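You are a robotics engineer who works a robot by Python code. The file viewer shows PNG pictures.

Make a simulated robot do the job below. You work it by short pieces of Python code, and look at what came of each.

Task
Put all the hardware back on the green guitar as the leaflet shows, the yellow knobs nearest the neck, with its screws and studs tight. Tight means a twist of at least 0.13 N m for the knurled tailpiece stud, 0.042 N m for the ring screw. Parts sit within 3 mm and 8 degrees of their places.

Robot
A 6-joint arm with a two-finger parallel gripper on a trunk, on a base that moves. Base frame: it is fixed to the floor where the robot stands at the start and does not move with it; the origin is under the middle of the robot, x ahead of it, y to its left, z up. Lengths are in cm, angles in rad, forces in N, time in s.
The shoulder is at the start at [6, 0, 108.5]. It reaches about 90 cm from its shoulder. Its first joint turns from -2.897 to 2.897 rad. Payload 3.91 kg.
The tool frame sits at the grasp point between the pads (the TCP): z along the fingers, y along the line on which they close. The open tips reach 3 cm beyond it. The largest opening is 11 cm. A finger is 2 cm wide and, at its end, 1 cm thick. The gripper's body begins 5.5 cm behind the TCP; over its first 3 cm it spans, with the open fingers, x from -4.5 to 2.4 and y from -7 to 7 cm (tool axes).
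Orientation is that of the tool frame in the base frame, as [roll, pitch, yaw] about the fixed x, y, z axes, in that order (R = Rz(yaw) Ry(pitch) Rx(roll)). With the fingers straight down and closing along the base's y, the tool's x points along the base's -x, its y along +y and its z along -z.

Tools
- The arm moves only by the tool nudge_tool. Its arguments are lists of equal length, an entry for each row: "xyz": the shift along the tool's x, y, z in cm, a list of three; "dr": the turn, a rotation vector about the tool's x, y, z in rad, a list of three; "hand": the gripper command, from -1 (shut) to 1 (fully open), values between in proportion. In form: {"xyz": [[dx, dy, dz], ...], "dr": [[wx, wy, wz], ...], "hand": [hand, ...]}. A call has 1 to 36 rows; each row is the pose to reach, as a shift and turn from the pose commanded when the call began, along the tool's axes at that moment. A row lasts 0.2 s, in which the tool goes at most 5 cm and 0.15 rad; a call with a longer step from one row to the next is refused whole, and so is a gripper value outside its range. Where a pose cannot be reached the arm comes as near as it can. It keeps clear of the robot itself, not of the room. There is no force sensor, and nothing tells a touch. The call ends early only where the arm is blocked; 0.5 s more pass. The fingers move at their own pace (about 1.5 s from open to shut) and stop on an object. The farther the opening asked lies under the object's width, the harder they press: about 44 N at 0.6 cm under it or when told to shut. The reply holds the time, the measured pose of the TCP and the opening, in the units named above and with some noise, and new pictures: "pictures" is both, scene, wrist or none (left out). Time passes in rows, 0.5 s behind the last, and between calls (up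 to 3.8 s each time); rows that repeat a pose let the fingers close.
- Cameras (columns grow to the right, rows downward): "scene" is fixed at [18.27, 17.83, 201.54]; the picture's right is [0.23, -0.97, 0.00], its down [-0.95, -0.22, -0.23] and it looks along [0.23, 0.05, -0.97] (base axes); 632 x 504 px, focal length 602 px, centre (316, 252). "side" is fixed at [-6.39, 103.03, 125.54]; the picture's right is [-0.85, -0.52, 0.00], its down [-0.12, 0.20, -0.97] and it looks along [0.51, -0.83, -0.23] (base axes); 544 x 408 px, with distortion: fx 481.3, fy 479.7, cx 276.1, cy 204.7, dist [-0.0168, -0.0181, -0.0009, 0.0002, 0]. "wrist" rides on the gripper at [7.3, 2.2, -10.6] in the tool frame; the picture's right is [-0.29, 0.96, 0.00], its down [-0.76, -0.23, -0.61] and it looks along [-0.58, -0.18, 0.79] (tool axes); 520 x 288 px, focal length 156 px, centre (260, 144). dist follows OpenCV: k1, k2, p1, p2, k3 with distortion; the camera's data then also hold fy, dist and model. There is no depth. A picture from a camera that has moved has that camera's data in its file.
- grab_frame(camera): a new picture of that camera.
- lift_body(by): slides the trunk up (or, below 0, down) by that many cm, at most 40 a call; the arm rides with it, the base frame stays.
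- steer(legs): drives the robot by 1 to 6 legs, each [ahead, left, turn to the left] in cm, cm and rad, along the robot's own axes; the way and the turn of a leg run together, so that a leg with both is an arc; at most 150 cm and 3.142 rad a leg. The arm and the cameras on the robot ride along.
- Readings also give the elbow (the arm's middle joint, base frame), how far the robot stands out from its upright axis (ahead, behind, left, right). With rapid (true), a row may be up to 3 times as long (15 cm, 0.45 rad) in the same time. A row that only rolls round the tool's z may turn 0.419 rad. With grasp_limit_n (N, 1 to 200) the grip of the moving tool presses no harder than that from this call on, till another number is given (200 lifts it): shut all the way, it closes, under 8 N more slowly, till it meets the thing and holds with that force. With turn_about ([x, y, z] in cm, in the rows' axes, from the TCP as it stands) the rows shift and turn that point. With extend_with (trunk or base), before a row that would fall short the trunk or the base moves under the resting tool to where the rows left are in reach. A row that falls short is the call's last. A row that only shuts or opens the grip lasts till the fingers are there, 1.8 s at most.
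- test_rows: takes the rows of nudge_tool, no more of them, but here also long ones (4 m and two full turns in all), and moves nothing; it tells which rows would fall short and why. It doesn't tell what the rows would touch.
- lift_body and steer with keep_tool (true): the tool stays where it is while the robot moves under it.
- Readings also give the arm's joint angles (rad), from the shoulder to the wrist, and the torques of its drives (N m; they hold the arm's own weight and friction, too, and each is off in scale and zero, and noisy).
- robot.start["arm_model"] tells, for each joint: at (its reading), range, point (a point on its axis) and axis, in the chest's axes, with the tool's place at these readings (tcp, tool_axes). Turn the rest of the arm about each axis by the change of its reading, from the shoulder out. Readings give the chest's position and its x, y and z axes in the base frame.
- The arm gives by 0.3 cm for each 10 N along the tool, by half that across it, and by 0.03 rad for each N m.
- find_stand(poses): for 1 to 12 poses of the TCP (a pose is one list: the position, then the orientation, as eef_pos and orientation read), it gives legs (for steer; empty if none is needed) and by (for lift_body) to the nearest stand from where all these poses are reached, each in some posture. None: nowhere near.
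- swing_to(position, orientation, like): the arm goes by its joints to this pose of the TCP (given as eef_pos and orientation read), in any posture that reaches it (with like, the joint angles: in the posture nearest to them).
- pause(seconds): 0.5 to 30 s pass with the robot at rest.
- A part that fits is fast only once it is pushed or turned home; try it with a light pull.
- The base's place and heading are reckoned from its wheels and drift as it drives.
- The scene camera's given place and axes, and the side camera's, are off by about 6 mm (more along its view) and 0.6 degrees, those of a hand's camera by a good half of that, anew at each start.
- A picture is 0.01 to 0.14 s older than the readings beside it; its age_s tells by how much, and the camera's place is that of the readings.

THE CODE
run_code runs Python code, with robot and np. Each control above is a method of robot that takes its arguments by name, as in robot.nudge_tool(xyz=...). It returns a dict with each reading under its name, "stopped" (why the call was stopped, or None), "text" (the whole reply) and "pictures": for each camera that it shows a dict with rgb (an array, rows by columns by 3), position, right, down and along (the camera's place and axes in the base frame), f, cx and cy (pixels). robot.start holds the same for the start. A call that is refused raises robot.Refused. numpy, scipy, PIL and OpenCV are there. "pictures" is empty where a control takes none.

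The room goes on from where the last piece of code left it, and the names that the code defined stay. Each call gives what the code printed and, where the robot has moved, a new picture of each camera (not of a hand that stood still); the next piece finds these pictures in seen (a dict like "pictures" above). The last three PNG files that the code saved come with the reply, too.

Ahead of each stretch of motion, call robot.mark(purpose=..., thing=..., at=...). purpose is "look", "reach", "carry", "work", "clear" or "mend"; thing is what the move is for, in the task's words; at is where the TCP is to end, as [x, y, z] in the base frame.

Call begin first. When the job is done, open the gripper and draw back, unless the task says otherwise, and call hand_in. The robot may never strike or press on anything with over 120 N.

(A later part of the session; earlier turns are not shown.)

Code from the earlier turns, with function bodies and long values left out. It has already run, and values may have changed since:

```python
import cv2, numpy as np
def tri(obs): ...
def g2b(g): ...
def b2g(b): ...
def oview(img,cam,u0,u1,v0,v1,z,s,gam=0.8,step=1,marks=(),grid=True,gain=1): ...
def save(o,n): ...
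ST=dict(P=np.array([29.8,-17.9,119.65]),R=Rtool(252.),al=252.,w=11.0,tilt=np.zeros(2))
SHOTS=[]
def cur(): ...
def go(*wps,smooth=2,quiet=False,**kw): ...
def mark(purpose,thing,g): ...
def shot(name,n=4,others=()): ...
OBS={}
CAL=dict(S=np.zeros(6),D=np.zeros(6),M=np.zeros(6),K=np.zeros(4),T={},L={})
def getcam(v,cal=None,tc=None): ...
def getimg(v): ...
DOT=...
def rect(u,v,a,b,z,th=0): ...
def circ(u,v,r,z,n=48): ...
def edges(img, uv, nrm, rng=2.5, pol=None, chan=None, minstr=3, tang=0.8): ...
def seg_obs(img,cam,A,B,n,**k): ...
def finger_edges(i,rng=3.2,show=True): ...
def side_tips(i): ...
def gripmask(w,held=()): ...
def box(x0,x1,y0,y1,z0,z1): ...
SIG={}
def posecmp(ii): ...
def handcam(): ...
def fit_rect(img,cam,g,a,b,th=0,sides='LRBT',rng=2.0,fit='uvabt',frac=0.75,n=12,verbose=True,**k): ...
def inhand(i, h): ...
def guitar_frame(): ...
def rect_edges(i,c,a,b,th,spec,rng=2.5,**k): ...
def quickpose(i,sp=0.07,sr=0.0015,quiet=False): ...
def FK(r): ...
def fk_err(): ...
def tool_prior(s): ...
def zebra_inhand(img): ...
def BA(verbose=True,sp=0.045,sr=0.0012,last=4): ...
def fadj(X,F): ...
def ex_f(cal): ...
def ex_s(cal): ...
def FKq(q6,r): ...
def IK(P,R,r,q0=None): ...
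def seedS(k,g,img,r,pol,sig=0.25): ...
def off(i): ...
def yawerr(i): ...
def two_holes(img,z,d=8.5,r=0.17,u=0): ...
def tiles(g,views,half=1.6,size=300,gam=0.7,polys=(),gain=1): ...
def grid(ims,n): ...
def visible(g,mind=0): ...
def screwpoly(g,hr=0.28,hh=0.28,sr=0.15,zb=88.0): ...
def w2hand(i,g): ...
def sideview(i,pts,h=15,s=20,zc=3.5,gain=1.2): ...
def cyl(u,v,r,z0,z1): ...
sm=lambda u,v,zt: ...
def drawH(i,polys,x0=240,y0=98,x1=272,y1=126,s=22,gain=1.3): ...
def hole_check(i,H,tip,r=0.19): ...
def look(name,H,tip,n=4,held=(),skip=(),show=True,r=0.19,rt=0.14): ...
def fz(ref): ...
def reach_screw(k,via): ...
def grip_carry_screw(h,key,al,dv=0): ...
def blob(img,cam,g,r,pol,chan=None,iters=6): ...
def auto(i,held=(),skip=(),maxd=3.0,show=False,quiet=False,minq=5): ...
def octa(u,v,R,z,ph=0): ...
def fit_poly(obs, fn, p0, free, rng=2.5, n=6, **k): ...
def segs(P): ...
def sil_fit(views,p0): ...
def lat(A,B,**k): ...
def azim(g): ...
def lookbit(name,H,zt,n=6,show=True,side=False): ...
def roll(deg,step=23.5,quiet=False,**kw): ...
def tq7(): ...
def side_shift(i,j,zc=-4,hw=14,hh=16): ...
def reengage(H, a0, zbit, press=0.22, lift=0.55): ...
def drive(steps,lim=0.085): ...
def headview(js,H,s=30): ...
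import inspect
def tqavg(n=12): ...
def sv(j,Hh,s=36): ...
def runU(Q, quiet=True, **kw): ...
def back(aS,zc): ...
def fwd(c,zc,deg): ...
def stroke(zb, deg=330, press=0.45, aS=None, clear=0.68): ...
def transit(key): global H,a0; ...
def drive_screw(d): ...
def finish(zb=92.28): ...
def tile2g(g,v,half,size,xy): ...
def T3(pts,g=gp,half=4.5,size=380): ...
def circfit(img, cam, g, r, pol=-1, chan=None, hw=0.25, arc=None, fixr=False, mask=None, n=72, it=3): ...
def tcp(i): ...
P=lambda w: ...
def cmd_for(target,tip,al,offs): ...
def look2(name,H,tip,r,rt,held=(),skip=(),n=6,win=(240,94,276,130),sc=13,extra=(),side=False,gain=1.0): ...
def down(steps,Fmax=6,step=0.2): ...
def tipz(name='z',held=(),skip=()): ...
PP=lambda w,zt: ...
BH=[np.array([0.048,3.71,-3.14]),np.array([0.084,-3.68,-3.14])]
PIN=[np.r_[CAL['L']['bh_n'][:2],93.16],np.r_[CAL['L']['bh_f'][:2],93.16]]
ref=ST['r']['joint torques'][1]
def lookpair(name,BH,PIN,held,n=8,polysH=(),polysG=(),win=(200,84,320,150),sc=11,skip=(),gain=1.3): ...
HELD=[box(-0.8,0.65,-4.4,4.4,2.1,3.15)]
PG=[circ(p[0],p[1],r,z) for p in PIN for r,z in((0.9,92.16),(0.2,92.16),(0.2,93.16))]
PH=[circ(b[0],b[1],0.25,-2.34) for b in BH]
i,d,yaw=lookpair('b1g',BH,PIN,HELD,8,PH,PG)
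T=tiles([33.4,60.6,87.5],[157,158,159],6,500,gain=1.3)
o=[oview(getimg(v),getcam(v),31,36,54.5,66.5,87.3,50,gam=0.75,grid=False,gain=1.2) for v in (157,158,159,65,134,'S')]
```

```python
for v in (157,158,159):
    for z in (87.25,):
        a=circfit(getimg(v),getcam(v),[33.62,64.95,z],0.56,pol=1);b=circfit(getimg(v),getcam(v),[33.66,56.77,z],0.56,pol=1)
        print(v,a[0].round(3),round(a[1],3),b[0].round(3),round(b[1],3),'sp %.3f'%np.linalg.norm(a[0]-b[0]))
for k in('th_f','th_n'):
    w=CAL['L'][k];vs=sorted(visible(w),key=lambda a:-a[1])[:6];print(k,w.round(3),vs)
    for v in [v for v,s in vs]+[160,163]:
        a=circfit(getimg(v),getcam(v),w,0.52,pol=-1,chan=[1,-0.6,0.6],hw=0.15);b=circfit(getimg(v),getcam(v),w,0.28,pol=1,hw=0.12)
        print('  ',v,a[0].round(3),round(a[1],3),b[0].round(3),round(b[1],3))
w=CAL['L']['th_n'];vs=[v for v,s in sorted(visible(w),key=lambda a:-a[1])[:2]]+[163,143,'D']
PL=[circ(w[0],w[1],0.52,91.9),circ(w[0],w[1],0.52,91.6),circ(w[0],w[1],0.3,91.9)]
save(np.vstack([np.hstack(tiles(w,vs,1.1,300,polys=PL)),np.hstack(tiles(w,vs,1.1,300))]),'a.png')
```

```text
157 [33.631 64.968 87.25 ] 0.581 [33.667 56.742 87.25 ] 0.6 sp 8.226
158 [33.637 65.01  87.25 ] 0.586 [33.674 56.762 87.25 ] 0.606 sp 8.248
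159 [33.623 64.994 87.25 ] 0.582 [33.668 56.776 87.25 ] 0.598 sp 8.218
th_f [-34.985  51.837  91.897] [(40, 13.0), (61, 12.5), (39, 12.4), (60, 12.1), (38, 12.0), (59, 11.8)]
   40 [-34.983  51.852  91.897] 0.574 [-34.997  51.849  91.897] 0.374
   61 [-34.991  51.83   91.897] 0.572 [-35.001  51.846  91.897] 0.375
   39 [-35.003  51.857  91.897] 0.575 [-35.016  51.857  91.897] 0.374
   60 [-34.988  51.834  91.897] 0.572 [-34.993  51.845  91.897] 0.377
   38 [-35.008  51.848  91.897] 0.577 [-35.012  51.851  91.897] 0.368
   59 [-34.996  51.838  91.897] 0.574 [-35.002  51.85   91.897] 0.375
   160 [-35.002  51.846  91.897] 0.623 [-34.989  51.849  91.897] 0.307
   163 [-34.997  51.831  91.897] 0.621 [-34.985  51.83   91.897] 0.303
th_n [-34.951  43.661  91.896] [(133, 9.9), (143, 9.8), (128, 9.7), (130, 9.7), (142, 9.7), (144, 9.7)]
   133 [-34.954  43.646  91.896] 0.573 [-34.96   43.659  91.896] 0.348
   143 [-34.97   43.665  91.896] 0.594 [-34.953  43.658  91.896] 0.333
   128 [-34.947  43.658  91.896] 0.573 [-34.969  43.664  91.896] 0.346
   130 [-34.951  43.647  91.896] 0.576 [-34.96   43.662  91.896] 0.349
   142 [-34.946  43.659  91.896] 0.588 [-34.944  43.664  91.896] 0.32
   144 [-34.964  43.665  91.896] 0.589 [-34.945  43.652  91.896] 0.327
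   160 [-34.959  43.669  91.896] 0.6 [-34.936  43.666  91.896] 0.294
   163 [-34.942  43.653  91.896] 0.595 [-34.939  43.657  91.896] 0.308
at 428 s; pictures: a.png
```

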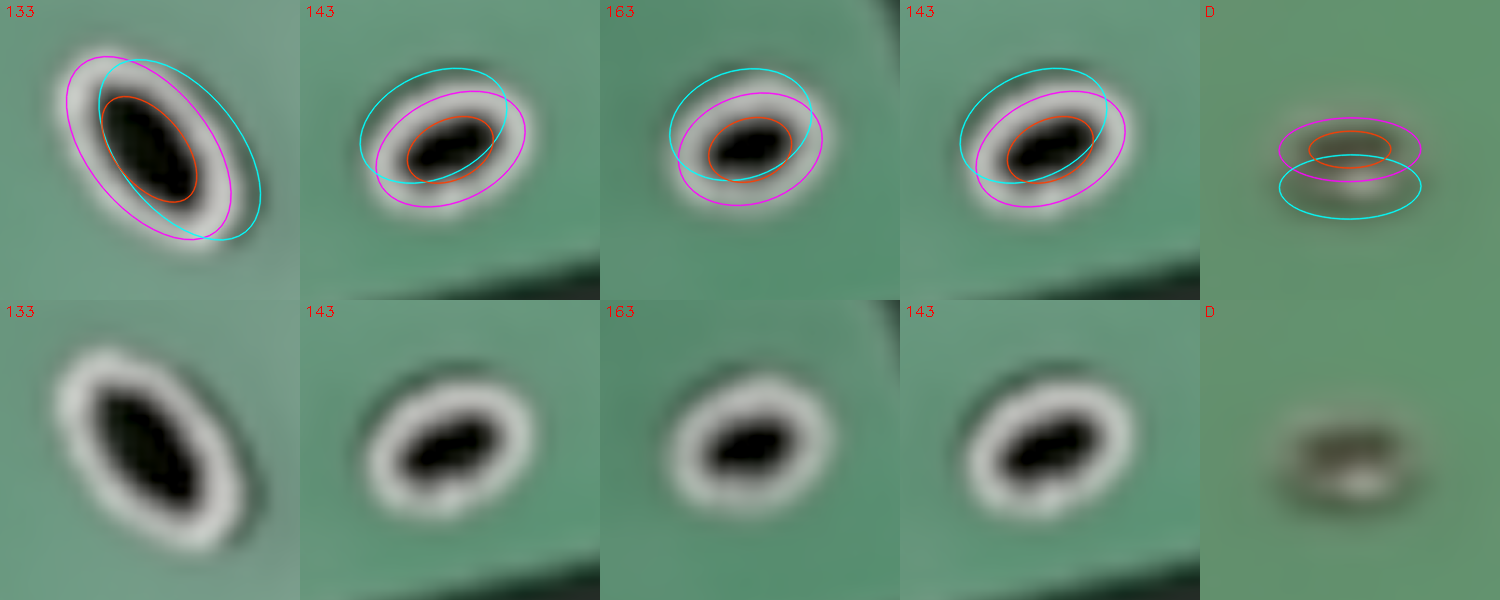

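```python
mark('clear','bridge',[-30.4,47.8,98.5])
go(dict(z=95.15),dict(w=9.7),dict(n=1),dict(z=98.0,step=1.5),smooth=1,quiet=True)
s=shot('b1h',8,('side',));jp=len(SHOTS)-1;auto(jp);quickpose(jp,quiet=True)
mark('reach','tailpiece',[33.65,60.88,89.9])
go(dict(p=(-26,48.5,99.4),w=10.3),dict(p=(8,53,99.4),w=11,al=360),dict(p=(31,60.2,96.5)),dict(p=(33.57,60.92,93.2),n=2),dict(z=91.9,n=1))
s=shot('t1a',10,('side','scene'));i=len(SHOTS)-1;auto(i);quickpose(i,quiet=True)
a=circfit(getimg(i),getcam(i),[33.63,64.97,87.32],0.59,pol=1);b=circfit(getimg(i),getcam(i),[33.67,56.77,87.32],0.59,pol=1)
print(a,b,((a[0]+b[0])/2).round(3),'tips',inhand(i,[0,0,-3]).round(3),'off',off(i).round(2),yawerr(i))
save(tiles([-30.4,47.8,92.9],[jp],6,700,gain=1.2)[0],'a.png')
```

```text
shot 164 th_f th_n wb0 wb1 wb2 wb3 wb4 wb5
t434.3 g [33.73 60.77 91.88] err [ 0.16 -0.15 -0.02] rot [-3.  1.  4.] al 360.0 w 10.73 tq [0.76, -23.79, -0.36, -6.26, 0.05, -0.07, 0.05] ch 108.45 
shot 165 
(array([33.5688, 64.9184, 87.32  ]), np.float64(0.5623966261884416)) (array([33.6147, 56.741 , 87.32  ]), np.float64(0.5836159720455844)) [33.592 60.83  87.32 ] tips [33.632 60.892 88.925] off [ 0.07 -0.02  0.03] 0.16275118839443692
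at 434 s; pictures: scene, wrist, side, a.png
```

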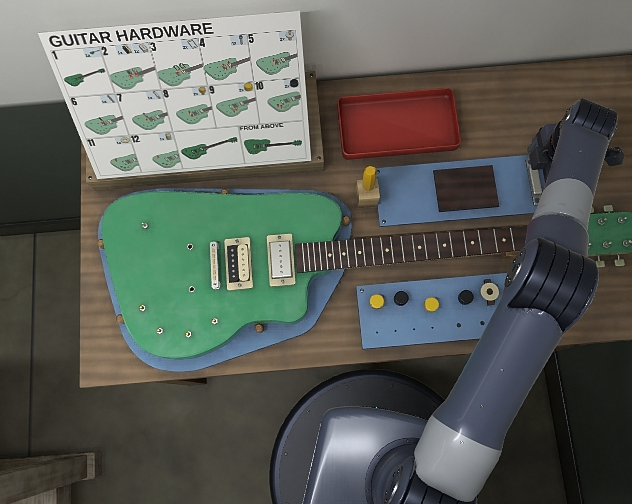

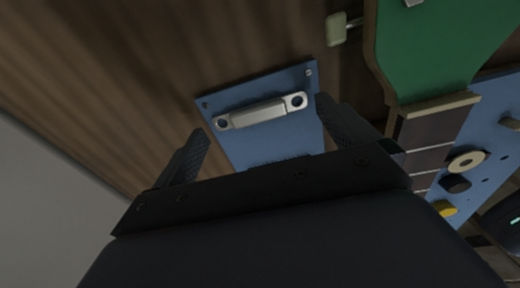

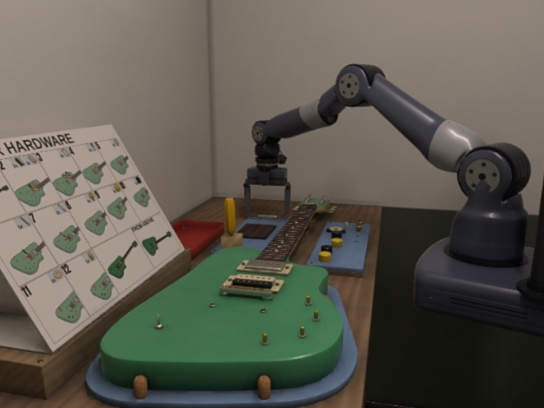

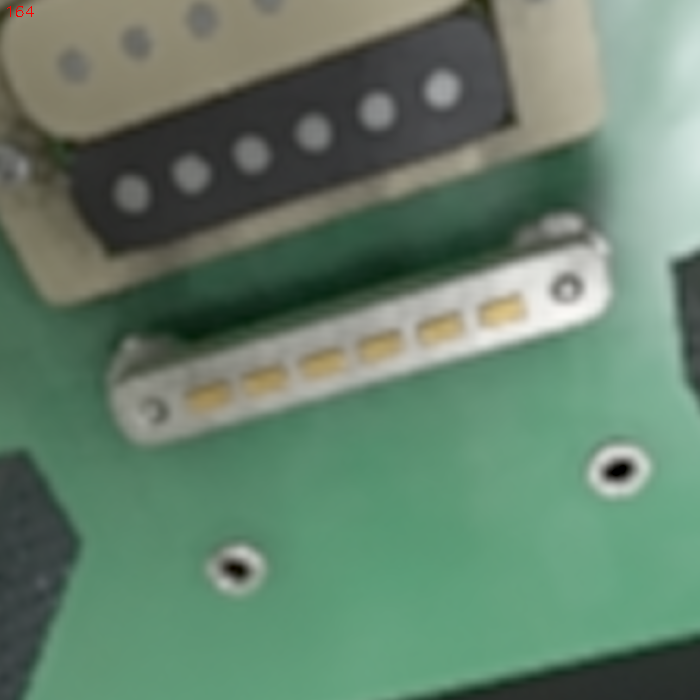

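```python
ref=ST['r']['joint torques'][1]
go(dict(uv=cur()[:2]+[-0.03,-0.045],z=90.55,step=0.7))
s=shot('t1b',8,('side',));i=len(SHOTS)-1
a=circfit(getimg(i),getcam(i),[33.6,64.93,87.32],0.58,pol=1);b=circfit(getimg(i),getcam(i),[33.63,56.75,87.32],0.58,pol=1)
m=(a[0]+b[0])/2;t=inhand(i,[0,0,-3]);print(a,b,m.round(3),'tips',t.round(3),'off',off(i).round(2))
w=ST['r']['grip_width']
PH=[rect(0,sy*(w/2+0.5),2,1,-3) for sy in(1,-1)]+[np.array([w2hand(i,p) for p in rect(m[0],m[1],1.85,10.2,87.32)])]
save(drawH(i,PH,185,80,335,155,9,gain=1.4),'a.png')
```

```text
t435.3 g [33.76 60.8  90.63] err [ 0.22 -0.07  0.08] rot [-3.  1.  4.] al 360.0 w 10.73 tq [1.1, -23.29, -0.42, -6.16, 0.05, -0.06, 0.0] ch 108.45 
(array([33.6025, 64.9188, 87.32  ]), np.float64(0.5720710241534074)) (array([33.6281, 56.7446, 87.32  ]), np.float64(0.5822005143056149)) [33.615 60.832 87.32 ] tips [33.675 60.883 87.604] off [0.14 0.01 0.05]
at 435 s; pictures: scene, wrist, side, a.png
```

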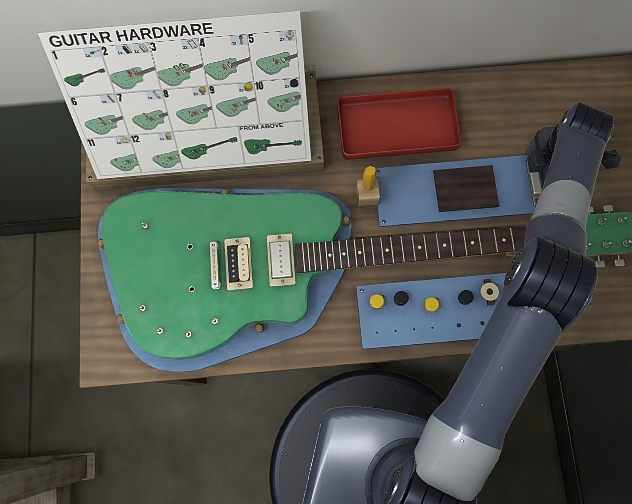

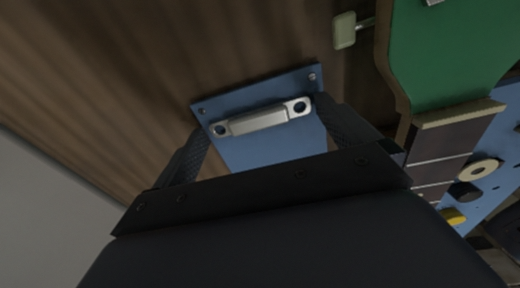

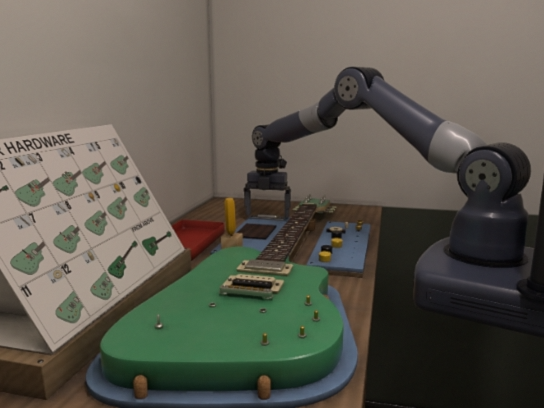

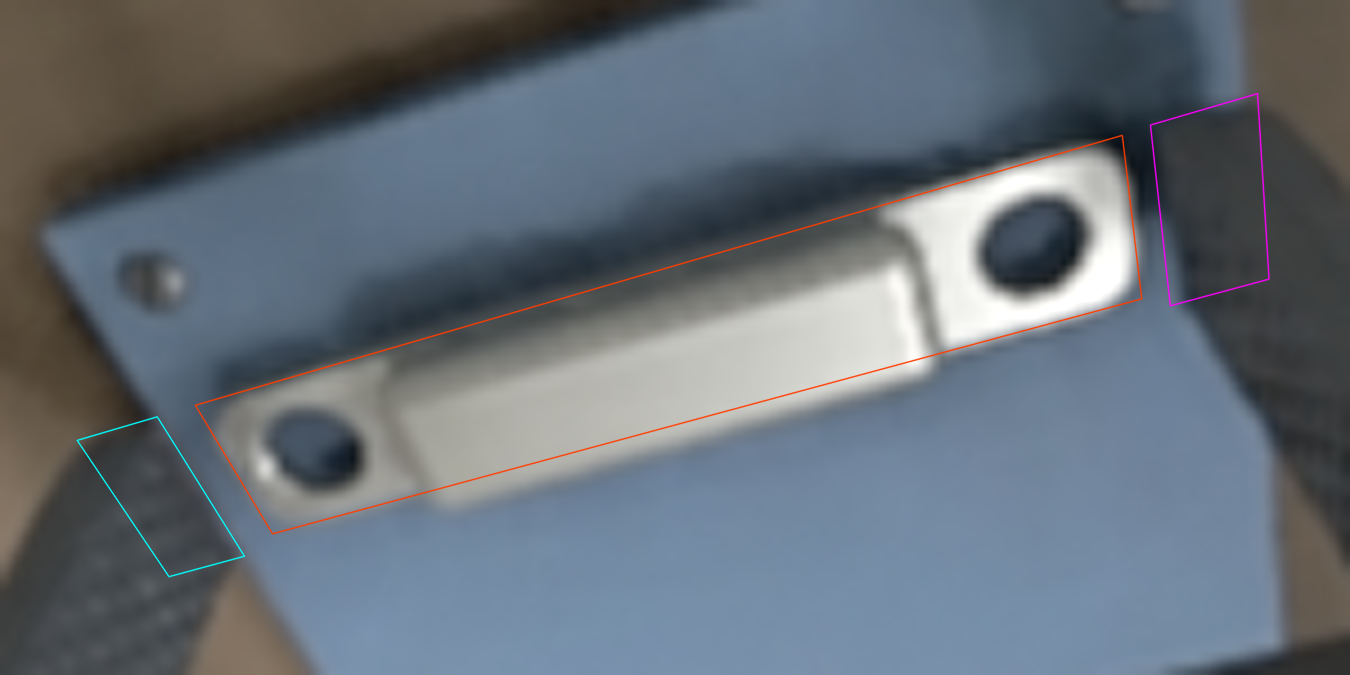

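```python
go(dict(uv=cur()[:2]+[-0.035,-0.025],z=89.83,step=0.4));print('F %.1f'%fz(ref))
assert fz(ref)<4
go(dict(w=0),smooth=1,grasp_limit_n=45)
s=shot('t1c',8,('side',));ib=len(SHOTS)-1;print(off(ib).round(2))
mark('carry','tailpiece',[-34.97,47.75,94.75])
go(dict(d=(0,0,0.6),step=0.3),dict(d=(-0.6,-0.2,4.4),step=1.5))
s=shot('t1d',16,('side',));i=len(SHOTS)-1;auto(i);quickpose(i,quiet=True);print(off(i).round(2))
for j in (ib,i):
    r_=[circfit(getimg(j),handcam(),[0,y,-2.58],0.58,pol=1) for y in (4.1,-4.1)];print([(a.round(3),round(b,3)) for a,b in r_],np.linalg.norm(r_[0][0]-r_[1][0]))
PH=[rect(0,0,1.85,10.2,-2.58),rect(0,0,1.85,10.2,-3.15)]+[circ(a[0],a[1],b,a[2]) for a,b in r_]
save(np.vstack([drawH(ib,PH,190,86,330,152,9,gain=1.1),drawH(i,PH,190,86,330,152,9,gain=1.1)]),'a.png')
```

```text
t436.2 g [33.65 60.64 89.93] err [ 0.14 -0.21  0.1 ] rot [-2.  1.  4.] al 360.0 w 10.73 tq [0.77, -23.66, -0.3, -6.09, 0.06, -0.07, 0.02] ch 108.45 
F 0.2
t437.2 g [33.62 60.63 89.95] err [ 0.12 -0.22  0.12] rot [-3.  1.  4.] al 360.0 w 10.18 tq [1.07, -23.64, -0.33, -6.43, 0.02, 0.04, 0.0] ch 108.45 
[ 0.07 -0.11  0.05]
t438.9 g [33.03 60.53 94.94] err [ 0.13 -0.12  0.11] rot [-3.  1.  4.] al 360.0 w 10.18 tq [0.93, -23.35, -0.25, -7.09, 0.08, 0.02, 0.0] ch 108.45 
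shot 168 
[ 0.03 -0.02  0.05]
[(array([-0.083,  4.1  , -2.58 ]), np.float64(0.584)), (array([-0.064, -4.048, -2.58 ]), np.float64(0.572))] 8.147131986954463
[(array([-0.085,  4.105, -2.58 ]), np.float64(0.606)), (array([-0.054, -4.042, -2.58 ]), np.float64(0.592))] 8.146426760206593
at 439 s; pictures: scene, wrist, side, a.png
```

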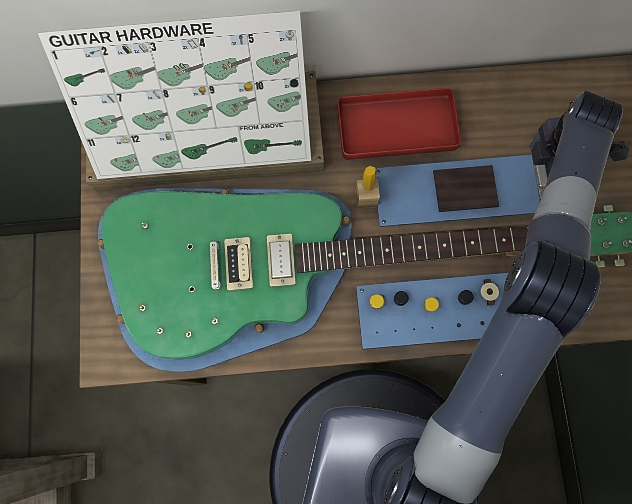

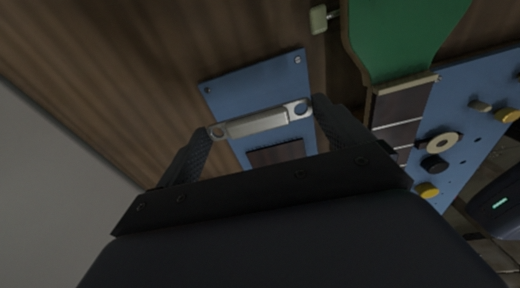

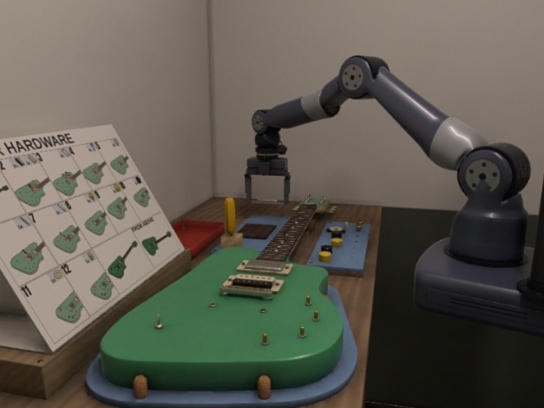

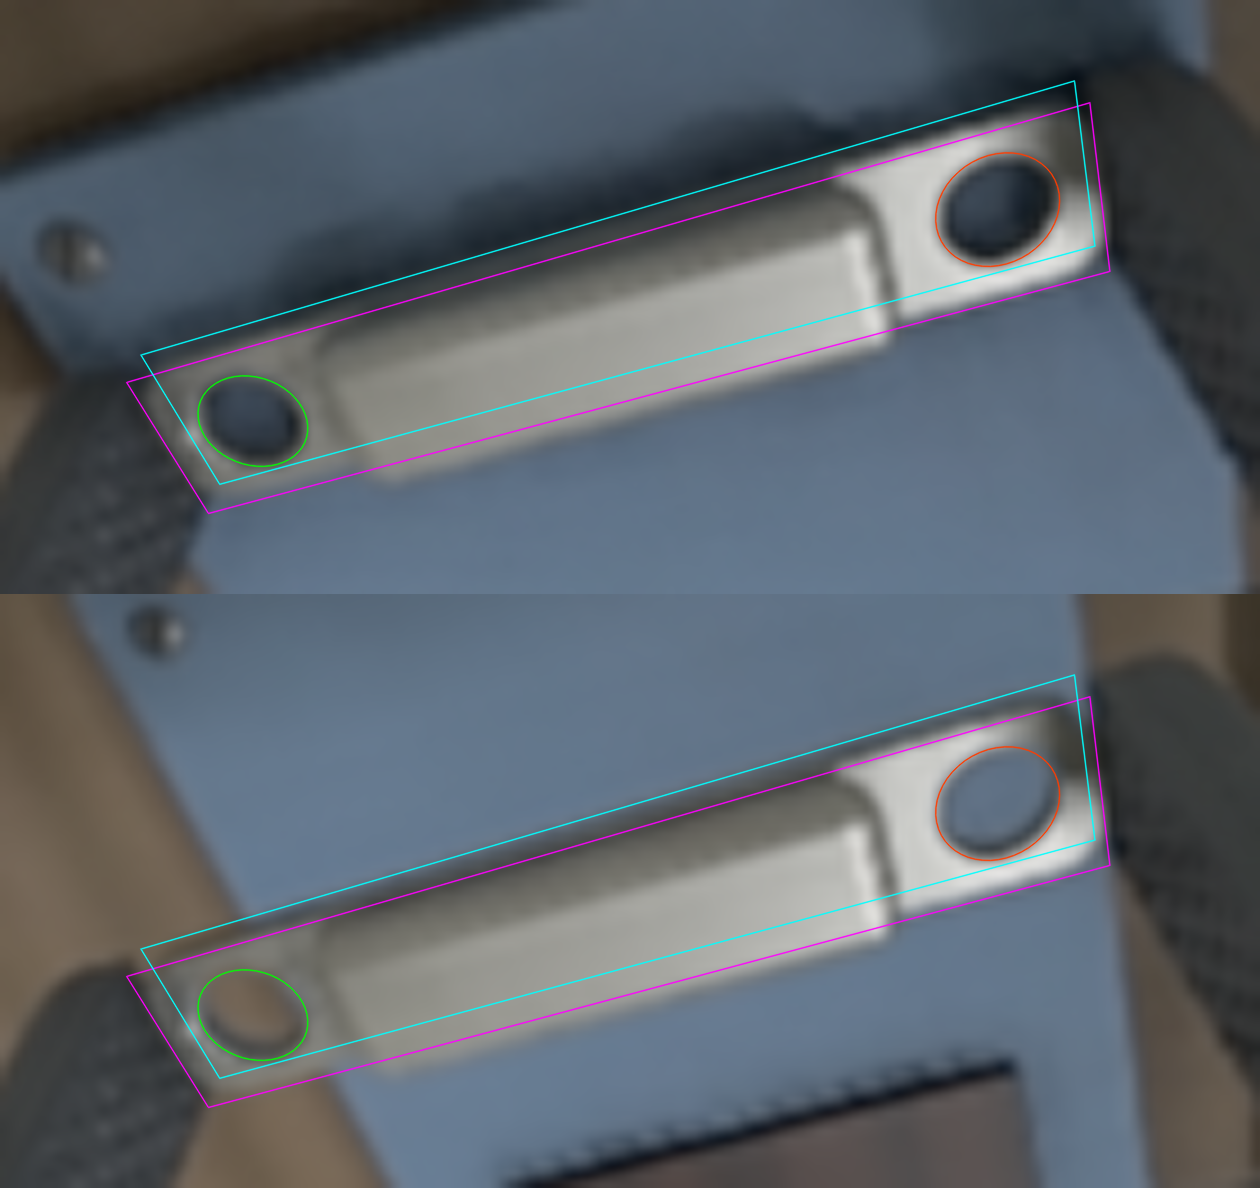

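```python
good=[v for v in range(len(SHOTS)) if sum(k[0]==v for k in OBS)>=8]
POT0=[(-31.1,37.5),(-35.9,35.5),(-41.0,36.6),(-44.1,41.0),(-43.4,56.8)]
rows=[]
for u,v_ in POT0:
    g=np.array([u,v_,92.5]);vs=sorted([a for a in visible(g) if a[0] in good],key=lambda a:-a[1])
    sel=[]
    for v,s_ in vs:
        C=b2g(getcam(v).C)
        if all(np.linalg.norm(C-b2g(getcam(w).C))>4.5 for w in sel): sel.append(v)
        if len(sel)==5: break
    print((u,v_),sel);rows.append(np.hstack(tiles(g,sel+['S']*(5-len(sel))+['D'],1.8,250,gain=1.1,polys=[g])))
save(np.vstack(rows),'a.png')
```

```text
(-31.1, 37.5) [144, 13, 164, 80, 133]
(-35.9, 35.5) [144, 80, 164, 133, 115]
(-41.0, 36.6) [133, 144, 121, 80, 56]
(-44.1, 41.0) [121, 13, 61, 89, 56]
(-43.4, 56.8) [43, 103, 106, 120, 72]
at 439 s; pictures: a.png
```

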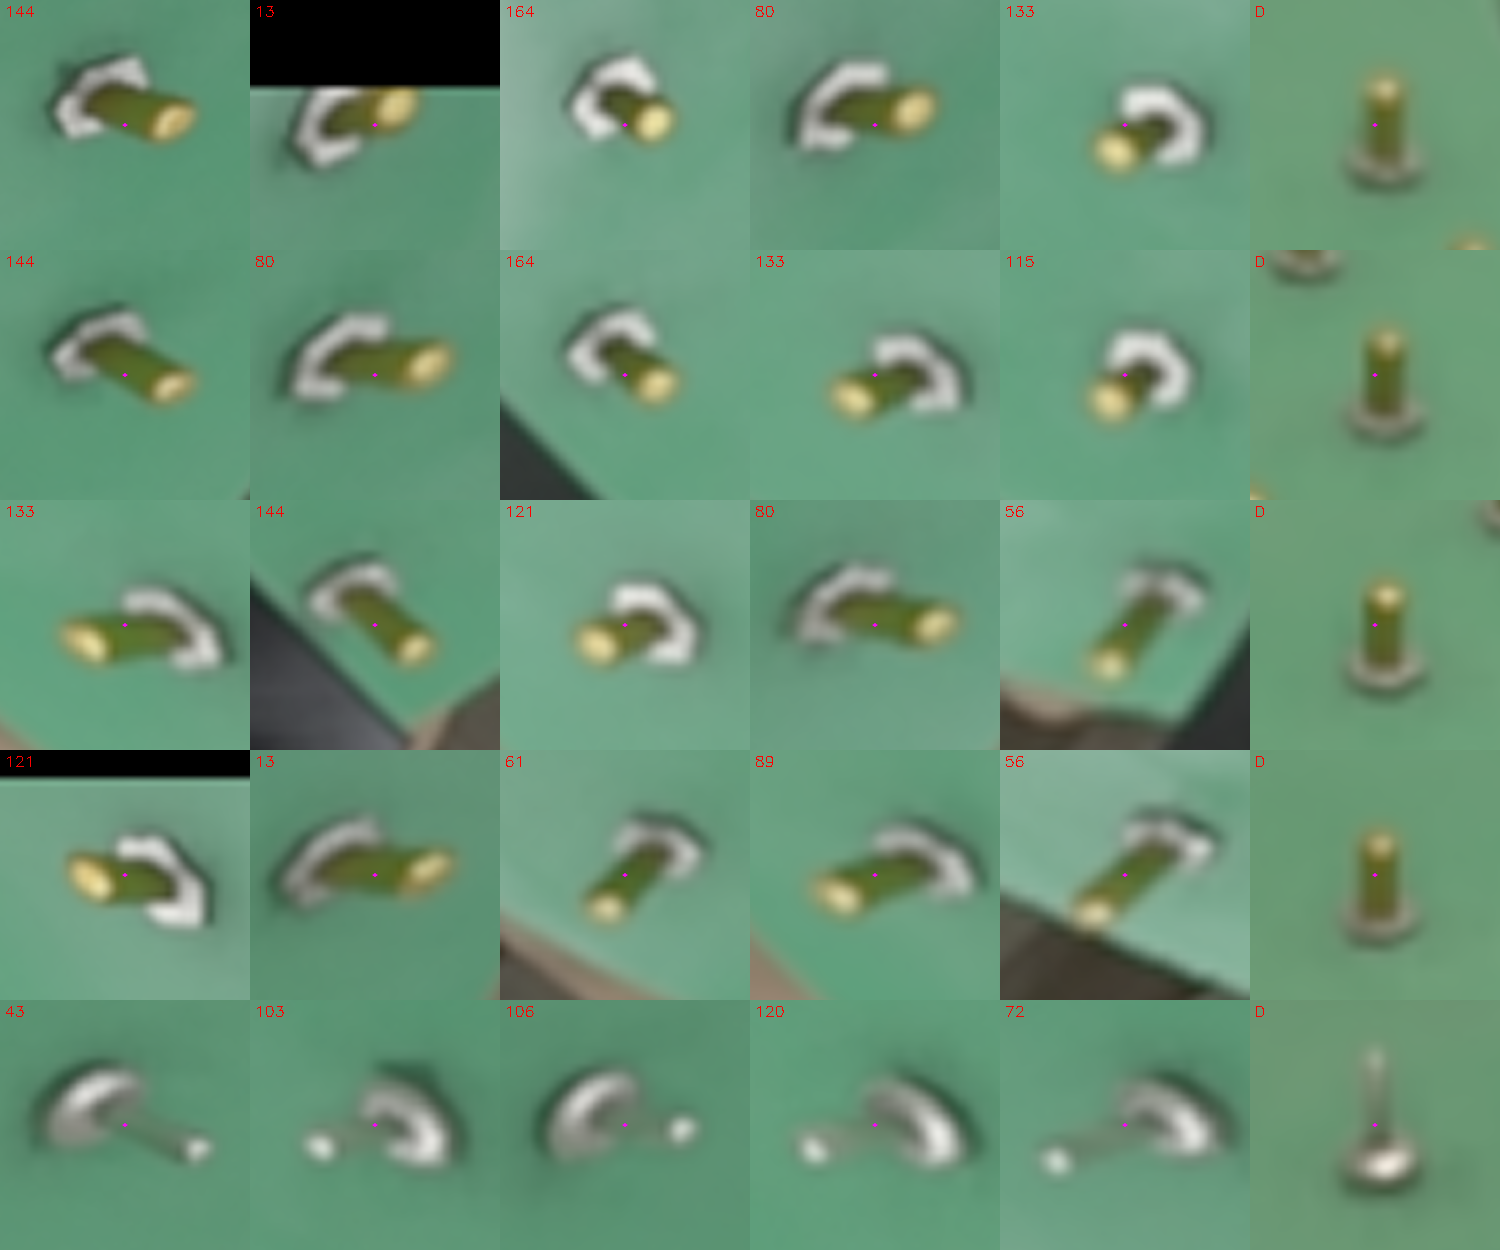

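```python
CH={}
src=inspect.getsource(auto).replace("blob(img,c,CAL['L'][k],r,pol)","blob(img,c,CAL['L'][k],r,pol,chan=CH.get(k))").replace('def auto(','def auto(');exec(src)
pts={'pt0':[(144,(172,122)),(13,(395,106)),(164,(654,121)),(80,(912,109)),(133,(1116,152))],
'pt1':[(144,(172,386)),(80,(428,365)),(164,(657,385)),(133,(853,399)),(115,(1110,401))],
'pt2':[(133,(86,641)),(144,(414,650)),(121,(598,645)),(80,(935,624)),(56,(1110,664))],
'pt3':[(121,(92,879)),(13,(430,868)),(61,(607,907)),(89,(840,896)),(56,(1094,914))],
'lev':[(43,(197,1149)),(103,(320,1146)),(106,(682,1129)),(120,(814,1150)),(72,(1056,1160))]}
for n,(k,l) in enumerate(pts.items()):
    g=np.array([*POT0[n],92.5]);X=T3([(v,(x%250,y%250)) for v,(x,y) in l],g,1.8,250)
    r=0.28 if k!='lev' else 0.15;ch=[1,0,-0.12] if k!='lev' else [1,0,0];ob=[]
    for v in good:
        c=getcam(v);XX=g2b(X);dist=np.linalg.norm(XX-c.C)
        if v not in dict(visible(X)) or (c.C[2]-XX[2])/dist<0.55 or dist>32: continue
        gg,pk=blob(getimg(v),c,X,r,1,chan=ch)
        if gg is not None and pk>15 and np.linalg.norm(gg-X)<0.25: ob.append((c,c.proj(g2b(gg))))
    Y,e=tri(ob);e=np.array(e);ob=[o for o,a in zip(ob,e) if np.hypot(*a)<0.6];Y,e=tri(ob);print(k,len(ob),b2g(Y).round(3),'rms %.2f'%np.sqrt((np.array(e)**2).sum(1).mean()))
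    CAL['L'][k]=b2g(Y);DOT[k]=(r,1);CH[k]=ch;SIG[k]=0.28
```

```text
[-30.935  37.35   93.005] [[0.0, -0.3], [0.0, -0.0], [0.1, 0.0], [-0.0, 0.0], [-0.1, -0.1]]
pt0 44 [-30.941  37.354  93.017] rms 0.18
[-35.814  35.353  93.025] [[0.1, 0.1], [-0.3, 0.0], [0.2, 0.0], [-0.1, -0.1], [0.0, -0.0]]
pt1 35 [-35.809  35.356  93.038] rms 0.20
[-41.015  36.425  93.016] [[0.1, 0.2], [0.3, -0.1], [-0.2, -0.1], [-0.4, 0.1], [-0.1, -0.0]]
pt2 17 [-41.009  36.412  93.034] rms 0.16
[-44.102  40.885  93.035] [[-0.1, 0.4], [-0.3, 0.3], [-0.2, 0.1], [-0.4, 0.1], [0.4, -0.4]]
pt3 12 [-44.177  40.859  92.973] rms 0.17
[-43.379  56.675  93.562] [[-0.1, -0.2], [0.1, 0.3], [0.2, 0.0], [-0.1, -0.3], [-0.1, -0.1]]
lev 12 [-43.372  56.679  93.561] rms 0.20
at 439 s; pictures: none, as the robot has not moved
```

```python
BH=[np.array([-0.046,4.11,-3.15]),np.array([-0.02,-4.08,-3.15])]
PIN=[np.r_[CAL['L']['th_n'][:2],91.9],np.r_[CAL['L']['th_f'][:2],91.9]]
q=cmd_for(np.mean(PIN,0)+[0,0,0.33],np.mean(BH,0),360.05,[0.08,-0.06,0.05]);print(q)
go(dict(p=(27,57.5,99.2)),dict(p=(6,52,99.8)),dict(p=(-31,48.1,99.4),al=360.05),dict(p=q+[0,0,1.8],n=2),dict(p=q,n=2))
ref=ST['r']['joint torques'][1]
HELD=[box(-0.95,1.0,-5.1,5.1,1.8,3.15)]
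PG=[circ(p[0],p[1],r,91.9) for p in PIN for r in(0.55,0.37)]
PH=[circ(b[0],b[1],0.6,z) for b in BH for z in(-2.65,-3.15)]
i,d,yaw=lookpair('t1e',BH,PIN,HELD,12,PH,PG,win=(195,84,325,150),sc=10,skip=('th_f','th_n'))
```

```text
[-35.0809  47.8239  95.33  ]
t444.1 g [-34.85  47.71  95.34] err [ 0.23 -0.11  0.01] rot [-3. -1.  3.] al 360.1 w 10.18 tq [1.14, -20.96, -0.34, -6.0, 0.13, -0.03, -0.02] ch 108.58 
shot 169 wb2 wb3 wb4 wb5 pt0 pt1
off [ 0.13 -0.06 -0.05] to go [[-0.052, 0.012, -0.243], [-0.04, -0.003, -0.226]] mean [-0.046  0.004 -0.235] turn -0.09 F 0.0
at 444 s; pictures: scene, wrist, side, a.png, b.png
```

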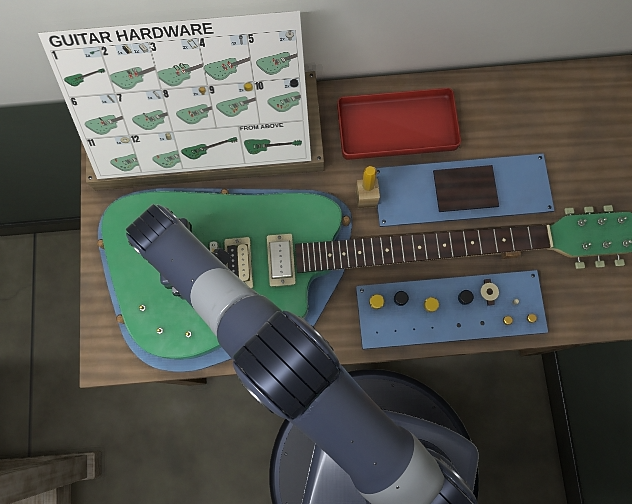

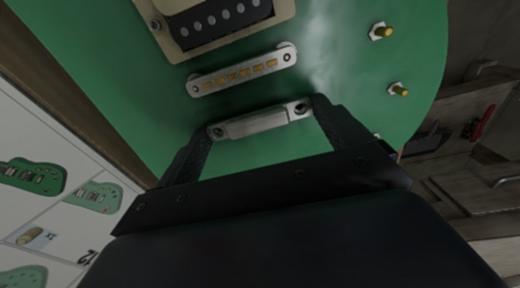

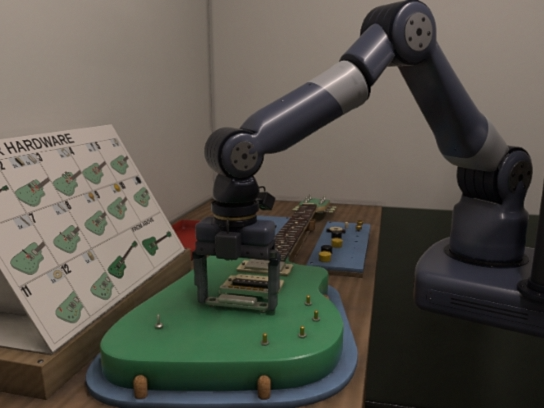

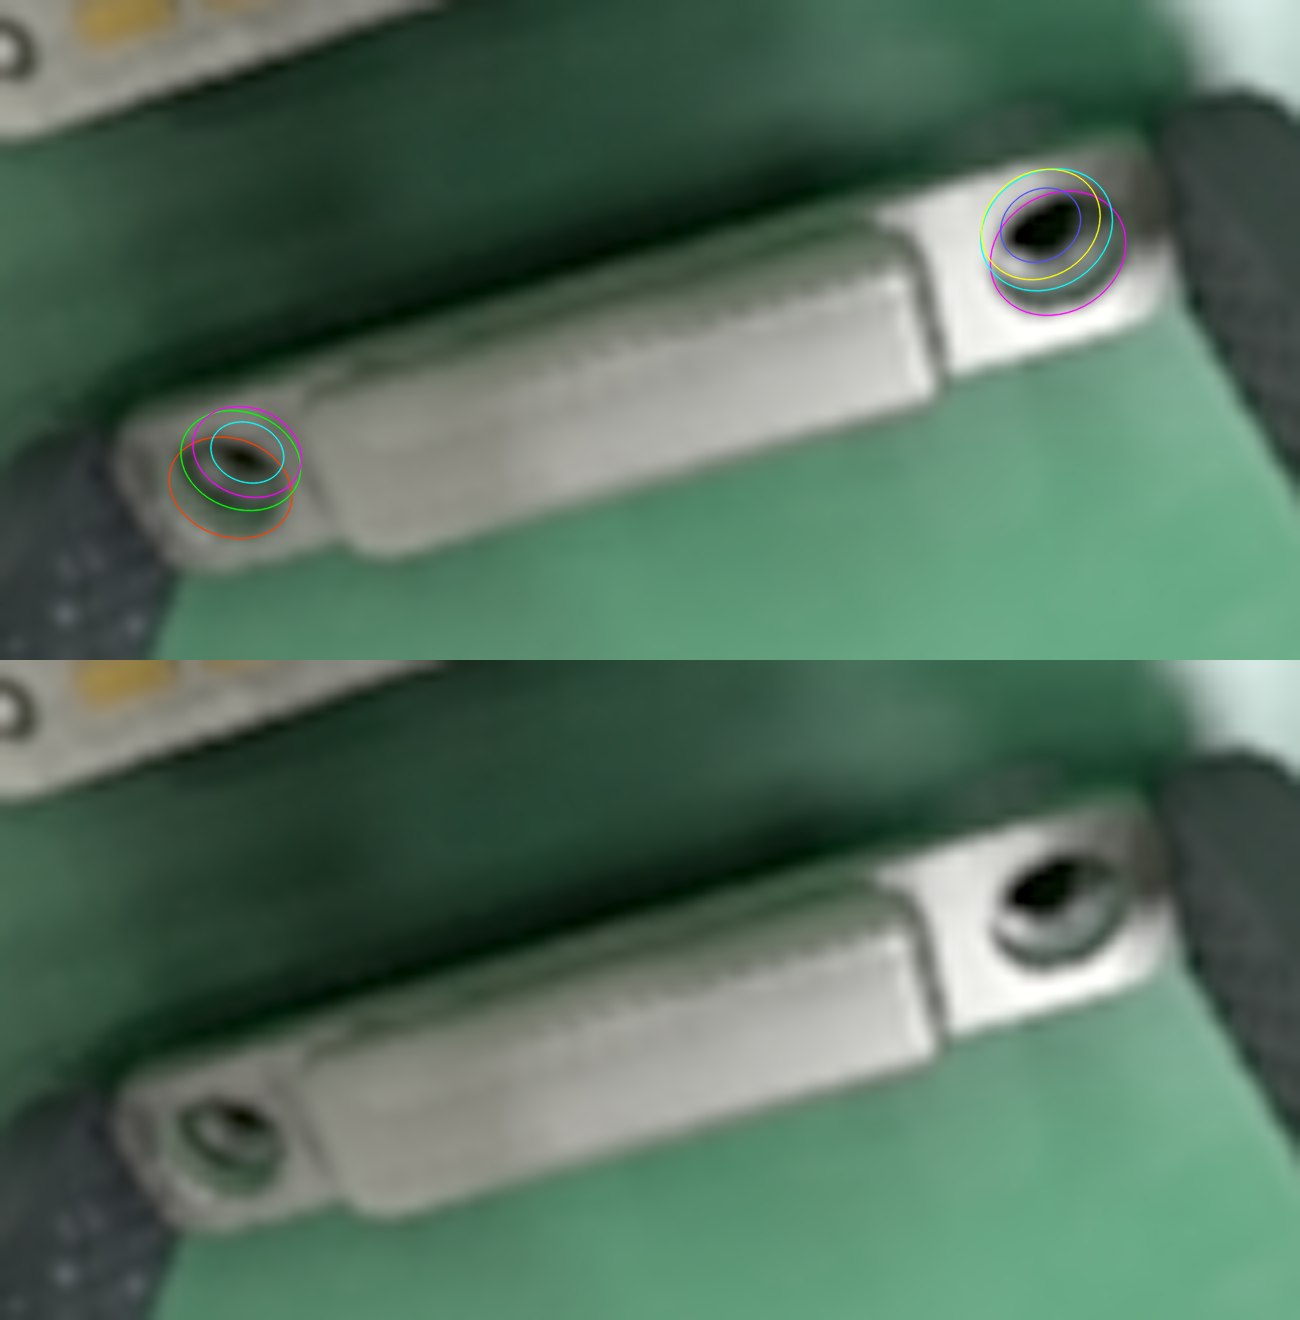

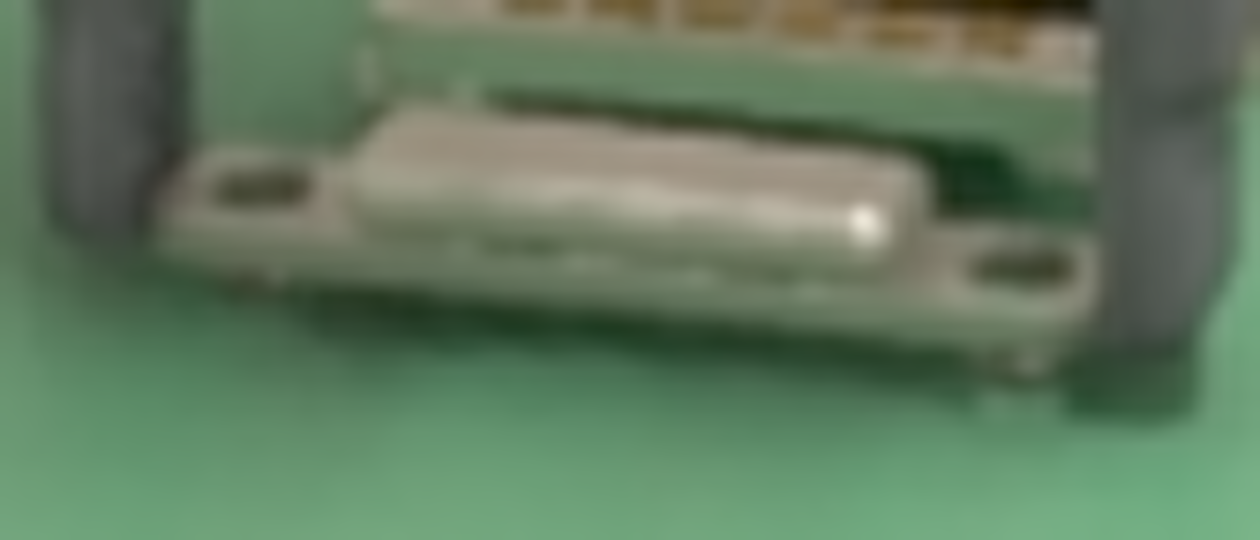

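```python
go(dict(d=(-0.02,0,-0.5),step=0.17),smooth=1)
i,d,yaw=lookpair('t1f',BH,PIN,HELD,8,PH,PG,win=(195,84,325,150),sc=10,skip=('th_f','th_n'))
if fz(ref)<3 and d[2]>0.1:
    down([0.35],Fmax=7,step=0.18)
    i,d,yaw=lookpair('t1g',BH,PIN,HELD,8,PH,PG,win=(195,84,325,150),sc=10,skip=('th_f','th_n'))
print([inhand(i,b).round(2) for b in BH])
```

```text
t445.1 g [-34.93  47.64  94.81] err [ 0.17 -0.18 -0.02] rot [-3. -1.  3.] al 360.1 w 10.18 tq [0.73, -21.03, -0.41, -5.86, 0.06, 0.03, 0.0] ch 108.58 
shot 170 wb2 wb3 wb4 wb5 pt0 pt1
off [ 0.13 -0.09 -0.  ] to go [[-0.034, 0.045, 0.215], [-0.024, 0.03, 0.234]] mean [-0.029  0.038  0.225] turn -0.07 F -0.1
cmd z 94.48 err [ 0.03 -0.03  0.29] rot [-2. -1.  3.] F 2.9 w 10.18 tq7 0.0
shot 171 wb2 wb3 wb4 wb5 pt0 pt1
off [ 0.04 -0.09  0.22] to go [[0.056, 0.037, 0.35], [0.062, 0.023, 0.358]] mean [0.059 0.03  0.354] turn -0.04 F 2.9
[array([-35.01,  43.62,  91.55]), array([-35.05,  51.81,  91.54])]
at 446 s; pictures: scene, wrist, side, a.png, b.png
```

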